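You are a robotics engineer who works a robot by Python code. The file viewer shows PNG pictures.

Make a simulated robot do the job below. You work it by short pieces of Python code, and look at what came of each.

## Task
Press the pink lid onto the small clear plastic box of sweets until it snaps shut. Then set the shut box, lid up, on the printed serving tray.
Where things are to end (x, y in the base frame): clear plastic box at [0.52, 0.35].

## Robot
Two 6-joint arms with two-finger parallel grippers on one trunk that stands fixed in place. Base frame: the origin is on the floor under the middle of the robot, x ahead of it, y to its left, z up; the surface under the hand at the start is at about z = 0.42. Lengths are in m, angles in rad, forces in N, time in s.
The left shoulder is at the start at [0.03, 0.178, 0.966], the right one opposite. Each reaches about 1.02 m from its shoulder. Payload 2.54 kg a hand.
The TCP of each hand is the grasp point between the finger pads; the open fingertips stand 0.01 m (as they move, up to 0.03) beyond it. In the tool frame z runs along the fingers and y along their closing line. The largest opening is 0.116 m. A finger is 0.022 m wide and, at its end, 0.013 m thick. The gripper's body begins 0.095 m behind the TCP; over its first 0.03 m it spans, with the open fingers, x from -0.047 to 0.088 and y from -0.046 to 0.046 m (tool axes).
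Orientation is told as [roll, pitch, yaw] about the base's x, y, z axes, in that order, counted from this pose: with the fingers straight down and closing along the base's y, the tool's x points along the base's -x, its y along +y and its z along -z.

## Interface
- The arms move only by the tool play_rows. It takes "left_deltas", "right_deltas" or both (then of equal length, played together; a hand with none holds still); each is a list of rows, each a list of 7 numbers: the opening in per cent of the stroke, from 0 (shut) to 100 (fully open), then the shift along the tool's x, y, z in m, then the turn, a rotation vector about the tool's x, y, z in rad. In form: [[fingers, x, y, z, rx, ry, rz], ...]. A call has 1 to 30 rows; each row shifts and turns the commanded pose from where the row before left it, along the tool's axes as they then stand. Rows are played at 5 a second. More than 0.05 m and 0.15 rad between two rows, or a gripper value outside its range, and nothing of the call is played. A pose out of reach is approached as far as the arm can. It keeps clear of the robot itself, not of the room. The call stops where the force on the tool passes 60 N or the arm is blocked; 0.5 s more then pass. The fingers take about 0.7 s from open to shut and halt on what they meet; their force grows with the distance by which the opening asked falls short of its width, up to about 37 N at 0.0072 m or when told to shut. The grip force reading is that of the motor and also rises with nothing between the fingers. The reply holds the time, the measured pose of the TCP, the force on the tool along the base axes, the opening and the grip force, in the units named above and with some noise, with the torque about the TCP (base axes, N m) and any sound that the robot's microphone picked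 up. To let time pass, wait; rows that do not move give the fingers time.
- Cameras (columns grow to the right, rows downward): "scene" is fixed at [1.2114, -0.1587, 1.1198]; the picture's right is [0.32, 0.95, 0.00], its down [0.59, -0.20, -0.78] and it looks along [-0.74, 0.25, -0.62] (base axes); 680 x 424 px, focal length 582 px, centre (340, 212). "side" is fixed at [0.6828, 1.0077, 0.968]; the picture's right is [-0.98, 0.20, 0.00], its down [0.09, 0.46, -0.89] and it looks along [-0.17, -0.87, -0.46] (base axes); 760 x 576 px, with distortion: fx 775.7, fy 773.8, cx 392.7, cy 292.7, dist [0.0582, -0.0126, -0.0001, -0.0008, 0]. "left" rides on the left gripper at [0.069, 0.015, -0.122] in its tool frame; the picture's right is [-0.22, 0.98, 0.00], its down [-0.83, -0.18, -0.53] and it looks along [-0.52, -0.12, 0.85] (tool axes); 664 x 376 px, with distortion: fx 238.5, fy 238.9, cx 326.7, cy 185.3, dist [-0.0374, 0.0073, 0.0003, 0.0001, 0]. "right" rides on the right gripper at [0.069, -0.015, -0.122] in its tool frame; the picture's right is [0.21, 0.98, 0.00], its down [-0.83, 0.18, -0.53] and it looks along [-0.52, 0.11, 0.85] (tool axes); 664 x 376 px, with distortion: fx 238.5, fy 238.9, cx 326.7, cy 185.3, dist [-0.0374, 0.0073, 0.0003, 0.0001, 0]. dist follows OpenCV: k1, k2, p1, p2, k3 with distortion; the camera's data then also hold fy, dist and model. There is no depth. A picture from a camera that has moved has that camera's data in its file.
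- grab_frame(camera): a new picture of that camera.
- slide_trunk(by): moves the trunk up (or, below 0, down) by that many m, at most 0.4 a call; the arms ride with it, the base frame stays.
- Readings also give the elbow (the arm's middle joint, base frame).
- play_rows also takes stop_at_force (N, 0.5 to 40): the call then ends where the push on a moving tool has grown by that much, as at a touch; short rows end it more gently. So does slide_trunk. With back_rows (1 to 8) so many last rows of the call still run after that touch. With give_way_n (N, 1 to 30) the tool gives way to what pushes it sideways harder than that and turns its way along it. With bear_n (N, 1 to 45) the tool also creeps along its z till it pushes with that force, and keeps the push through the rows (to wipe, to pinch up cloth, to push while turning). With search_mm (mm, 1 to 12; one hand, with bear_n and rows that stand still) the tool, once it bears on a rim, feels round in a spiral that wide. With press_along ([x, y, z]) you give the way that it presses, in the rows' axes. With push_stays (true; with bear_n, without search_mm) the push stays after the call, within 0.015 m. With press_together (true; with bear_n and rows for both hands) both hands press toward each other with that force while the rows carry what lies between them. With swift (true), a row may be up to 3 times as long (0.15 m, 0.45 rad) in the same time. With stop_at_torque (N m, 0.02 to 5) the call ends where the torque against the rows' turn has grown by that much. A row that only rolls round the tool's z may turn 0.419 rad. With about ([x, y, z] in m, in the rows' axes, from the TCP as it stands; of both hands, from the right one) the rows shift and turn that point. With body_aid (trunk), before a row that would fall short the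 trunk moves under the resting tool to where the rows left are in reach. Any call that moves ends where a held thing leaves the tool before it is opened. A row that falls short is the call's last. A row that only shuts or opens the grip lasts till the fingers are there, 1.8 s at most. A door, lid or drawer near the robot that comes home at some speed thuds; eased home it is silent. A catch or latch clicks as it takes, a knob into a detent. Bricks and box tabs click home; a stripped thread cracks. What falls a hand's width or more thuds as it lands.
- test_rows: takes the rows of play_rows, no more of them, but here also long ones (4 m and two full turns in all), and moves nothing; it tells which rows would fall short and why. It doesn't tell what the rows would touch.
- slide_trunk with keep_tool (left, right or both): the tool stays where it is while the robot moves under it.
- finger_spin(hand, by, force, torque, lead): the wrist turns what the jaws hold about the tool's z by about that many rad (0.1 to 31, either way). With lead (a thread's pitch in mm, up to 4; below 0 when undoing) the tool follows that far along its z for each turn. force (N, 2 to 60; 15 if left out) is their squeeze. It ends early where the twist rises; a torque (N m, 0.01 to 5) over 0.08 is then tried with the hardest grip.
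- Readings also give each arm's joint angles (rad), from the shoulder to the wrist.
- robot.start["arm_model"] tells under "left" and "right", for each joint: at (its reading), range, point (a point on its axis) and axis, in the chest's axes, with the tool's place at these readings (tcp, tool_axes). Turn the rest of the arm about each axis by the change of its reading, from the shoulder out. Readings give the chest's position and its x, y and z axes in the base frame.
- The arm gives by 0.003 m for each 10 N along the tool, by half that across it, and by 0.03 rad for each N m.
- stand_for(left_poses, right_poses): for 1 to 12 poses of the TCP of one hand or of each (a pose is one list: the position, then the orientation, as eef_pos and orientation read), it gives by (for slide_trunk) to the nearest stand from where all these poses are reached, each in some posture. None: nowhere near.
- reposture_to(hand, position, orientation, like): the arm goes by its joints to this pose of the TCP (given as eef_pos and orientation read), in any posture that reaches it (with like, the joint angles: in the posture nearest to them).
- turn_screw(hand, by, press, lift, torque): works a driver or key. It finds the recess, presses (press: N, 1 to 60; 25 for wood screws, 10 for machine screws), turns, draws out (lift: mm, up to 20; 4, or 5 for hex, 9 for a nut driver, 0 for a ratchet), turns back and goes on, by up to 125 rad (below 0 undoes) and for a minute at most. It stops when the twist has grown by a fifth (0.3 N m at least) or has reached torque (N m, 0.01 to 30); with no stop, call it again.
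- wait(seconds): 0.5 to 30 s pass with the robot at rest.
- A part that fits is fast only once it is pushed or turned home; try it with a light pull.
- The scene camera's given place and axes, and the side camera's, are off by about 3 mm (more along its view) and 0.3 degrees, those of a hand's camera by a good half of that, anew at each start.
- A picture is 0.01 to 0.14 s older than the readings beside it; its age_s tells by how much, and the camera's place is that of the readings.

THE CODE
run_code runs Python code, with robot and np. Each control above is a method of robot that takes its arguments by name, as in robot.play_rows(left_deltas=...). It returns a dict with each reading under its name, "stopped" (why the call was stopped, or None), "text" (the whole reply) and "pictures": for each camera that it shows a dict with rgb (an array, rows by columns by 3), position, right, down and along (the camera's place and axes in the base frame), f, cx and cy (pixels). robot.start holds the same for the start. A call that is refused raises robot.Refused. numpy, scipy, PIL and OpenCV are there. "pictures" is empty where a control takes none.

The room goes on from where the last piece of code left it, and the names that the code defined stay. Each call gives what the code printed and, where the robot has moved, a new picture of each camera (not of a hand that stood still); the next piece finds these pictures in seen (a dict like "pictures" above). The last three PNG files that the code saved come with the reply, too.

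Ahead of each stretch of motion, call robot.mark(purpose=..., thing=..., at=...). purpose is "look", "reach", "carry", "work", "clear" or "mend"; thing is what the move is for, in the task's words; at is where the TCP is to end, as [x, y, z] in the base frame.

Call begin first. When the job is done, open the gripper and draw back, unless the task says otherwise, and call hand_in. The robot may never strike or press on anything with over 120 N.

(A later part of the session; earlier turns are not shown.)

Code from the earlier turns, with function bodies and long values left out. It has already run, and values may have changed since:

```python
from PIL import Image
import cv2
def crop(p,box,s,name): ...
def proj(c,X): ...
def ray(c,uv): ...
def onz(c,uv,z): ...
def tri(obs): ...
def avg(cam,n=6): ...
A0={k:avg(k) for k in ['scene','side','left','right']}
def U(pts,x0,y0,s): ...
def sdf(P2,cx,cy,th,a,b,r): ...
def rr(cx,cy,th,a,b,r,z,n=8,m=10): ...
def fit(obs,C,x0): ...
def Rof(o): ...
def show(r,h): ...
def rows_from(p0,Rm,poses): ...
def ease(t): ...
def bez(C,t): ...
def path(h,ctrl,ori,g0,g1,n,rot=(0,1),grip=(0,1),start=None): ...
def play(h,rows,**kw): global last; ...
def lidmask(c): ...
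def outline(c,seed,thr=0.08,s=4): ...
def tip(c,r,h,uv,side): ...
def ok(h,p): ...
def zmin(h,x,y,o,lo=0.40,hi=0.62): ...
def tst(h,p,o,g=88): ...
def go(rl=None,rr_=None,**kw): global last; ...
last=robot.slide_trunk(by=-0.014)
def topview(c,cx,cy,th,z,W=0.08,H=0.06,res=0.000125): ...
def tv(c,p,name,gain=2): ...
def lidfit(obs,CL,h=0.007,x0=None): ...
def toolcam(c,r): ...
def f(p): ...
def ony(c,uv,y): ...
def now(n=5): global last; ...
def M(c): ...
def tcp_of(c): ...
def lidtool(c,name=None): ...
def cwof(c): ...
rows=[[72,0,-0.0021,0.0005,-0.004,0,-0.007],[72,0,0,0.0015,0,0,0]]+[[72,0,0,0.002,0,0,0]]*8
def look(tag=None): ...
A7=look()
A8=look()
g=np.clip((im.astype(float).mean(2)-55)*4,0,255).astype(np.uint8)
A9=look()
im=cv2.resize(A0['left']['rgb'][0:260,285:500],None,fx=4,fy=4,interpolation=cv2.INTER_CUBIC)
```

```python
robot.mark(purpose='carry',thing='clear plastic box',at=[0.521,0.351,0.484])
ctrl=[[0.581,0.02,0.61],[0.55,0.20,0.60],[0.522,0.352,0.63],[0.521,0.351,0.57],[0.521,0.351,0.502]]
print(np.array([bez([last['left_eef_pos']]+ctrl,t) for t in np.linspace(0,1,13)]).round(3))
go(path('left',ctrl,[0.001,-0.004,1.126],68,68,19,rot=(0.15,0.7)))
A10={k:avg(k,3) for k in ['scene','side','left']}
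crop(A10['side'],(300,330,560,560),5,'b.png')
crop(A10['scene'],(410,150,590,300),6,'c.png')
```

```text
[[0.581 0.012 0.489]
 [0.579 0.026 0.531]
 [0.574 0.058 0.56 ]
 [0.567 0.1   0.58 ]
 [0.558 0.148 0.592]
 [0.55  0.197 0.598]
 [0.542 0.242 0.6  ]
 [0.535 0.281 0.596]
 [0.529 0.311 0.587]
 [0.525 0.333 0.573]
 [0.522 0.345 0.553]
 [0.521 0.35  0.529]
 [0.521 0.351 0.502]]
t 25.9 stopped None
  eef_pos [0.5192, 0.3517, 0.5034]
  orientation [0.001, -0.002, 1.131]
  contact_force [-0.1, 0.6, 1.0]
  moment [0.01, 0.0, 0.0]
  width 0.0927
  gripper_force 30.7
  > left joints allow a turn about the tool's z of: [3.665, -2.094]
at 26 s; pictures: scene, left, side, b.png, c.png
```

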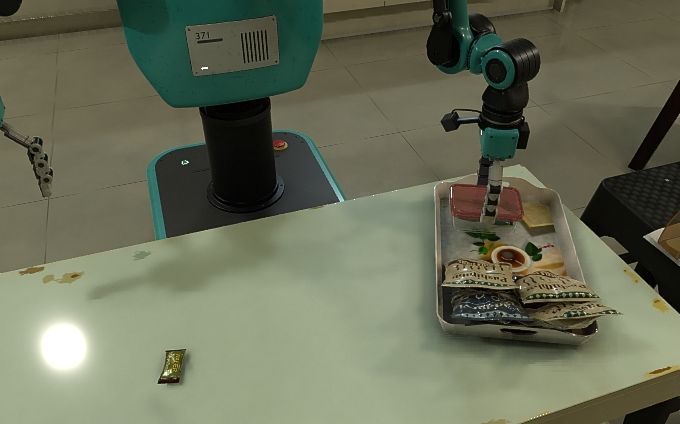

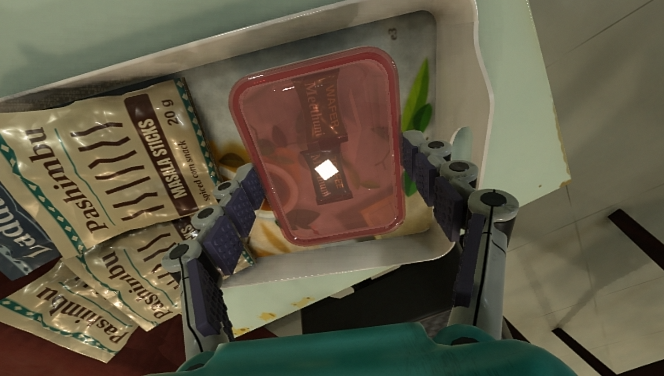

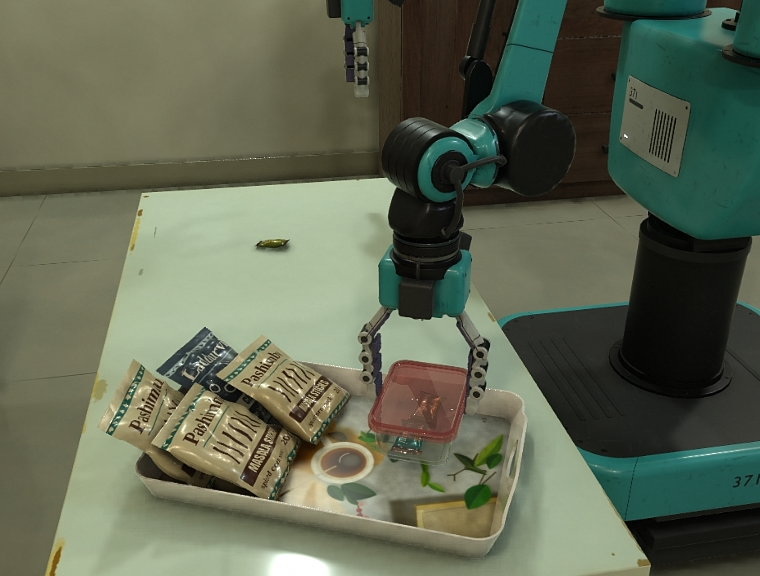

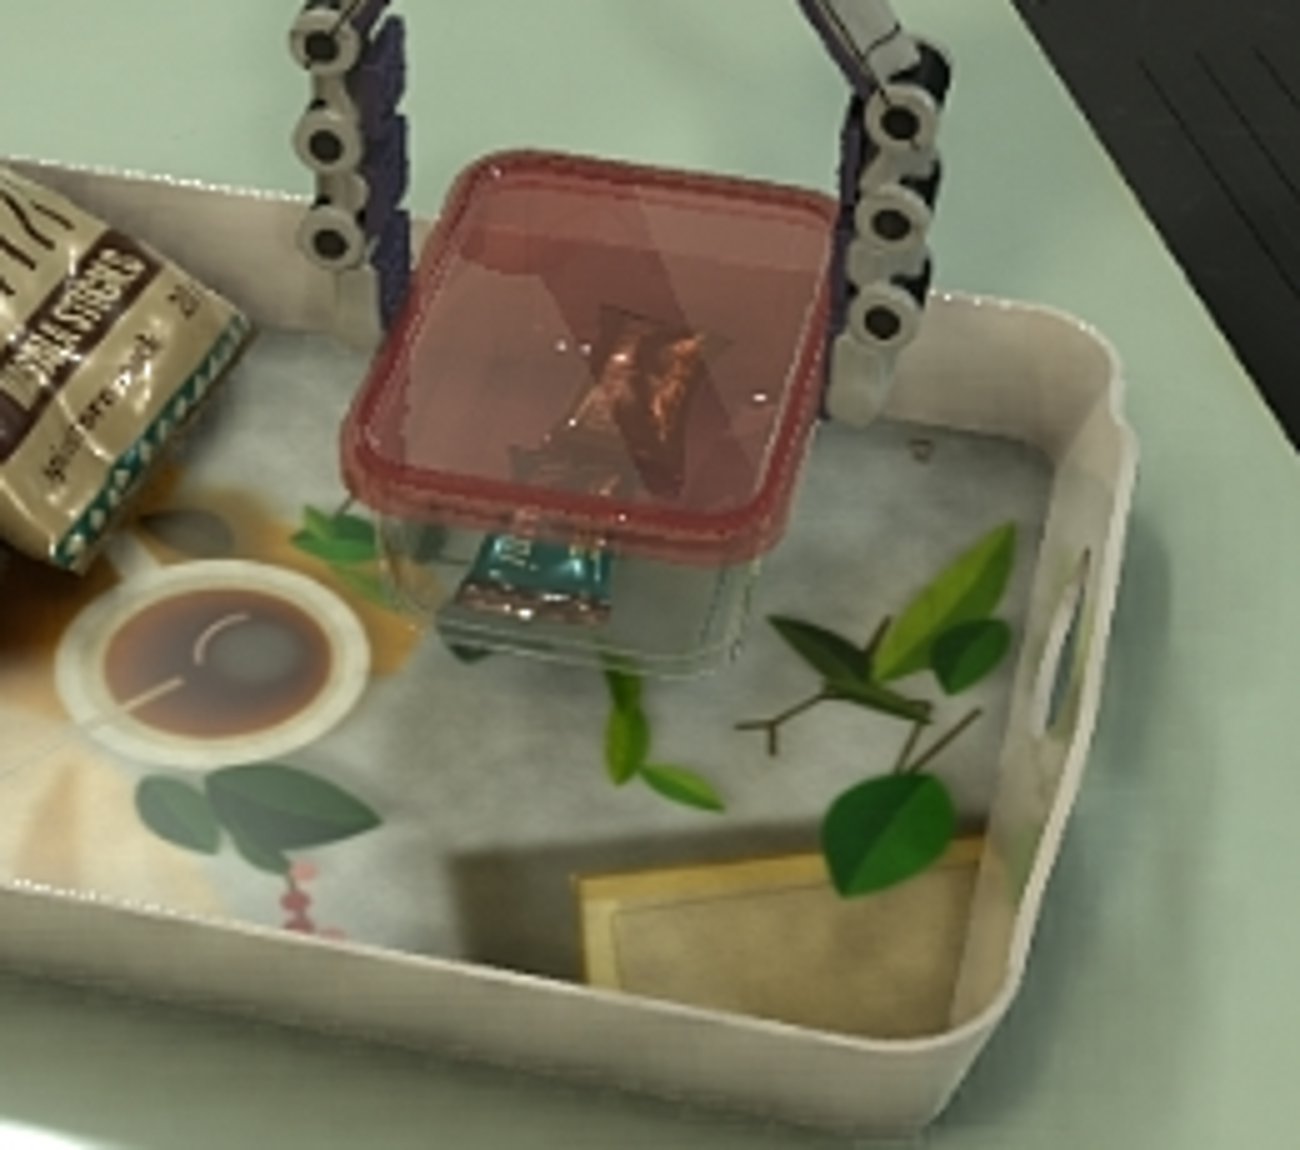

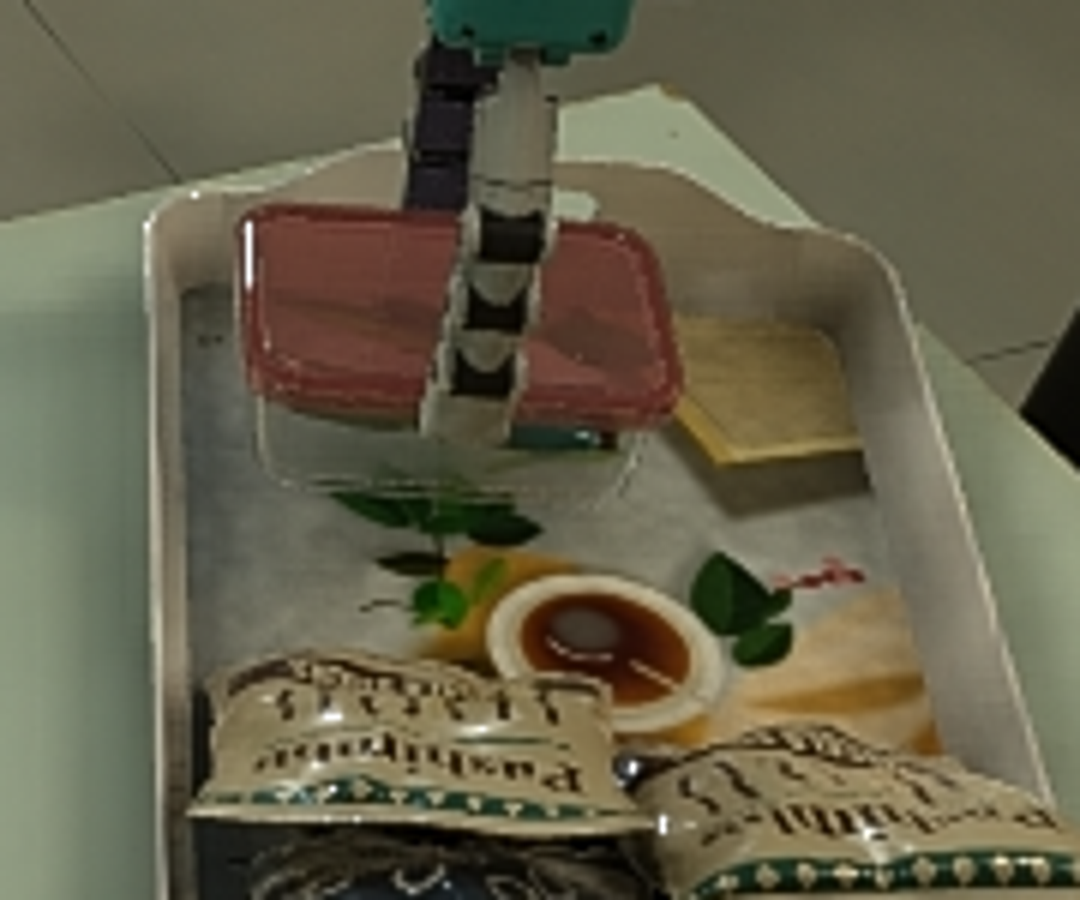

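```python
go([[68,0,0,d,0,0,0] for d in [0.005,0.004,0.003]+[0.002]*9],stop_at_force=4)
```

```text
t 28.2 stopped stopped in row 9 (left hand): the force on the tool changed by as much as was asked; the commanded pose now lies on the row's line, as far along as the tool got
  eef_pos [0.5189, 0.3512, 0.4846]
  orientation [0.001, -0.001, 1.131]
  contact_force [-0.1, -1.2, 0.8]
  moment [0.02, -0.01, 0.03]
  width 0.0927
  gripper_force 30.7
  > left joints allow a turn about the tool's z of: [3.665, -2.094]
  > stopped in row 9 (left hand): the force on the tool changed by as much as was asked; the commanded pose now lies on the row's line, as far along as the tool got
at 28 s; pictures: scene, left, side
```

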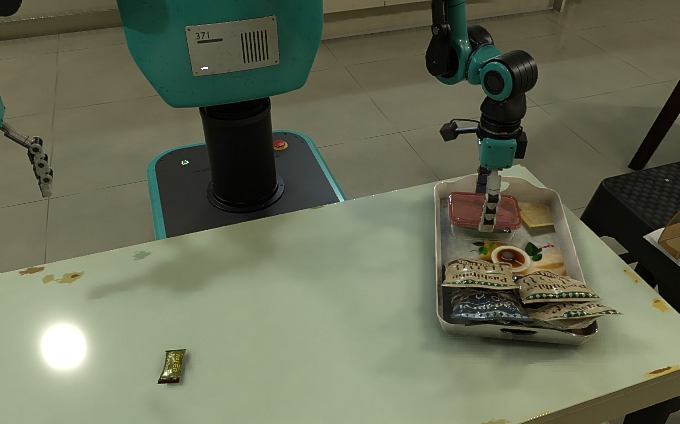

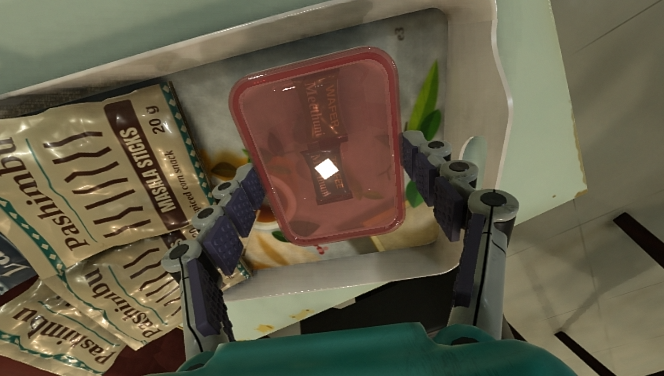

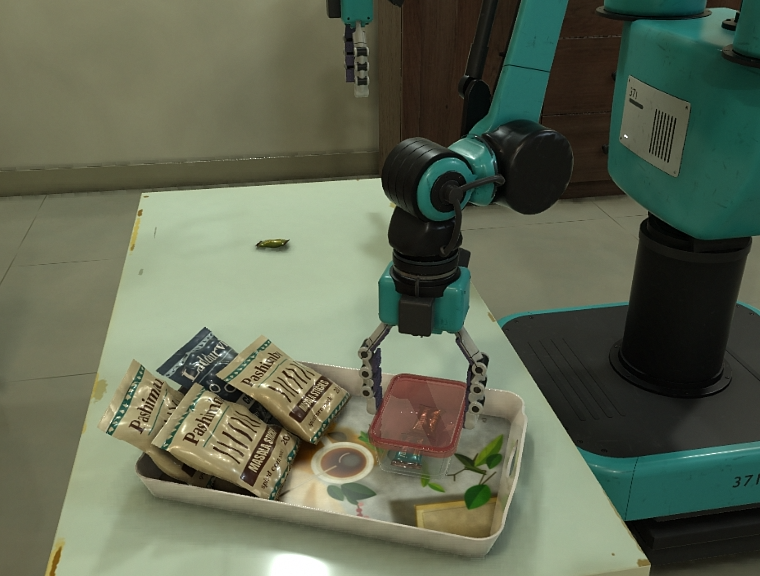

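```python
robot.mark(purpose='clear',thing='clear plastic box',at=[0.519,0.351,0.645])
go([[96,0,0,0,0,0,0]]+[[96,0,0,-d,0,0,0] for d in (0.004,0.012,0.024,0.034,0.036,0.028,0.016,0.006)])
AF={k:avg(k,4) for k in ['scene','side','left']}
crop(AF['side'],(340,350,520,510),7,'b.png')
crop(AF['scene'],(425,165,570,275),8,'c.png')
o={}
for k in AF:
    try:
        v=outline(AF[k],[0.51,0.33,0.473],thr=0.1)
        if v is not None:o[k]=v
    except Exception as ex: print(ex)
lidfit(o,AF,x0=[0.52,0.35,1.13,0.063,0.046,0.016,0.474])
print('loose sweet',onz(AF['scene'],(172,366),0.425))
```

```text
t 30.8 stopped None
  eef_pos [0.519, 0.3516, 0.643]
  orientation [0.003, -0.001, 1.131]
  contact_force [-0.3, 0.5, -0.1]
  moment [0.0, 0.01, 0.01]
  width 0.1113
  gripper_force 0.0
  > left joints allow a turn about the tool's z of: [3.665, -2.094]
['scene', 'side', 'left'] [0.5193 0.3534 1.1222 0.0631 0.0468 0.0179 0.4752] 0.01074
loose sweet [[ 0.6398636  -0.22170773  0.425     ]]
at 31 s; pictures: scene, left, side, b.png, c.png
```

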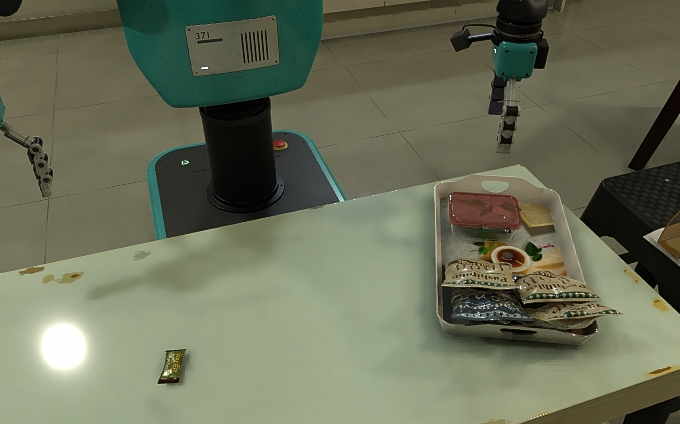

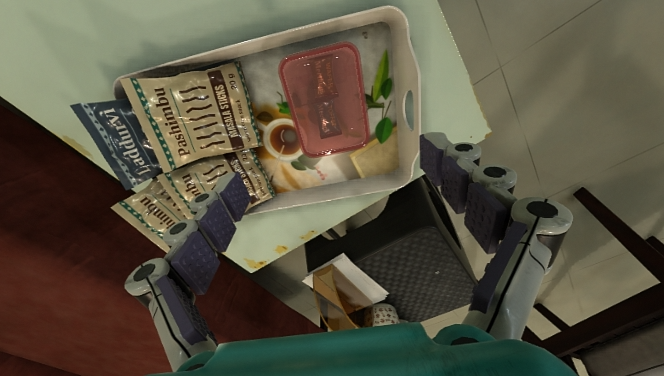

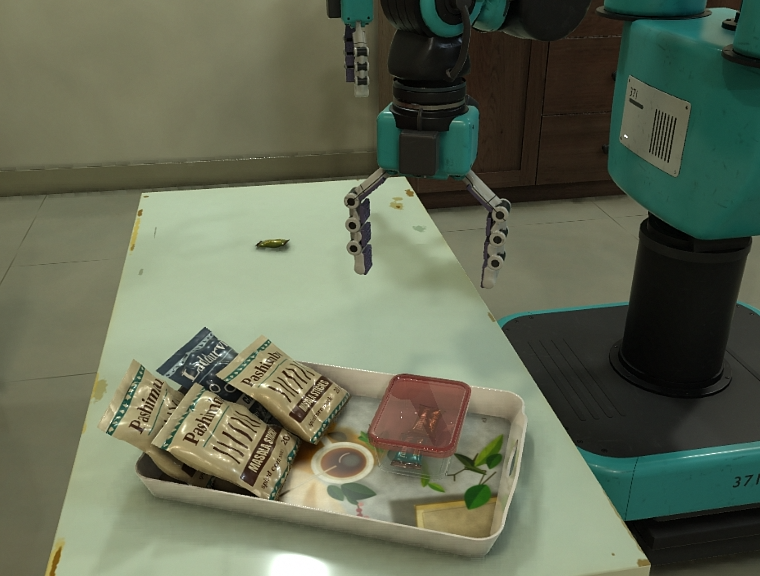

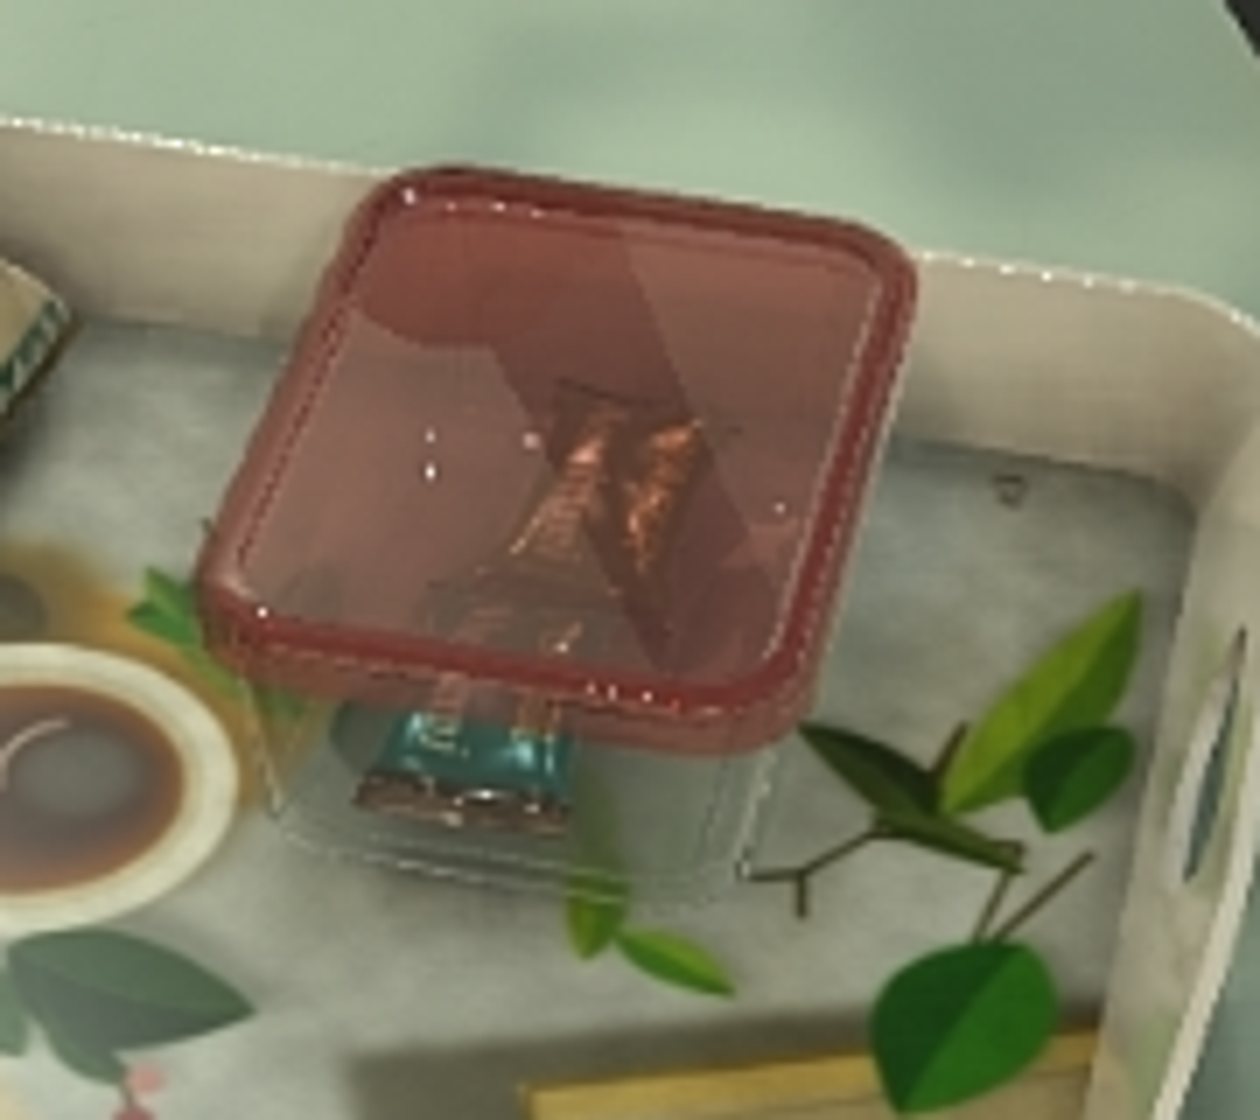

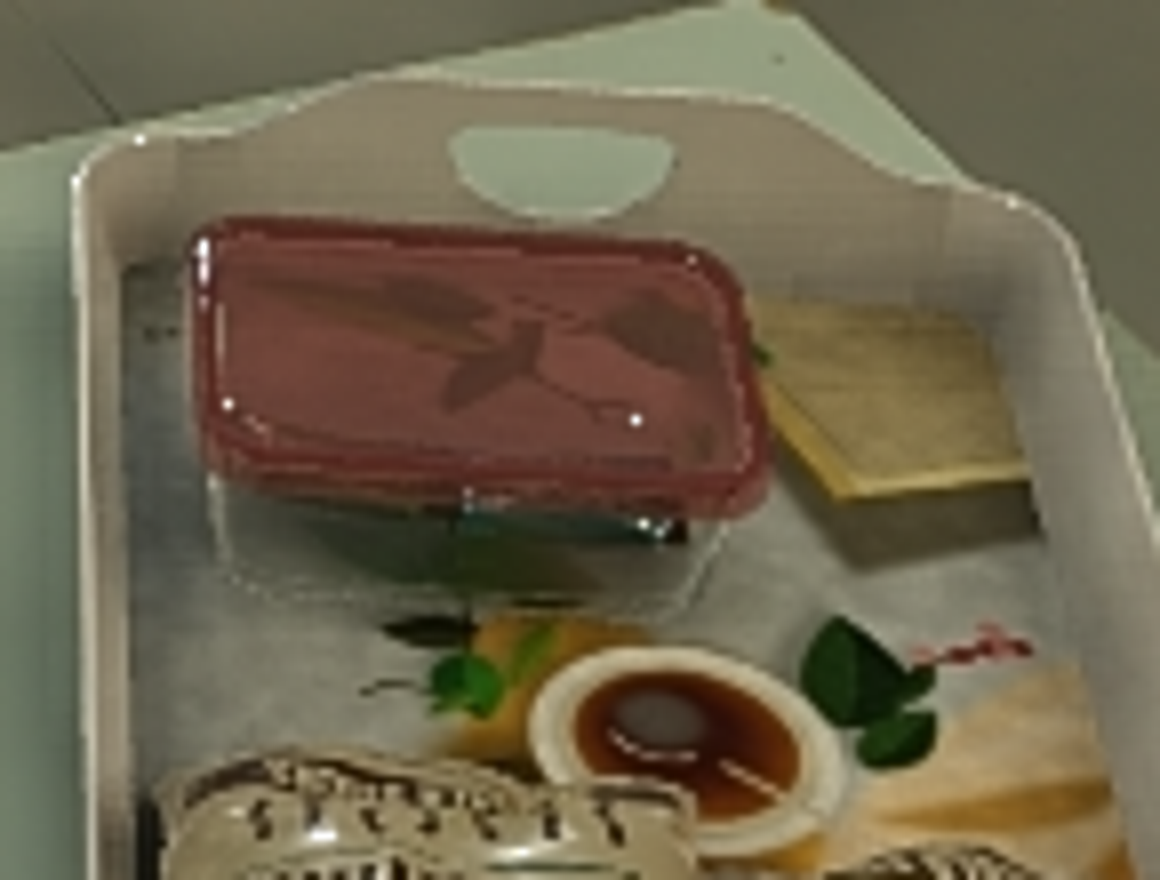

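Request:
hand_in()

```text
Handed in.
```

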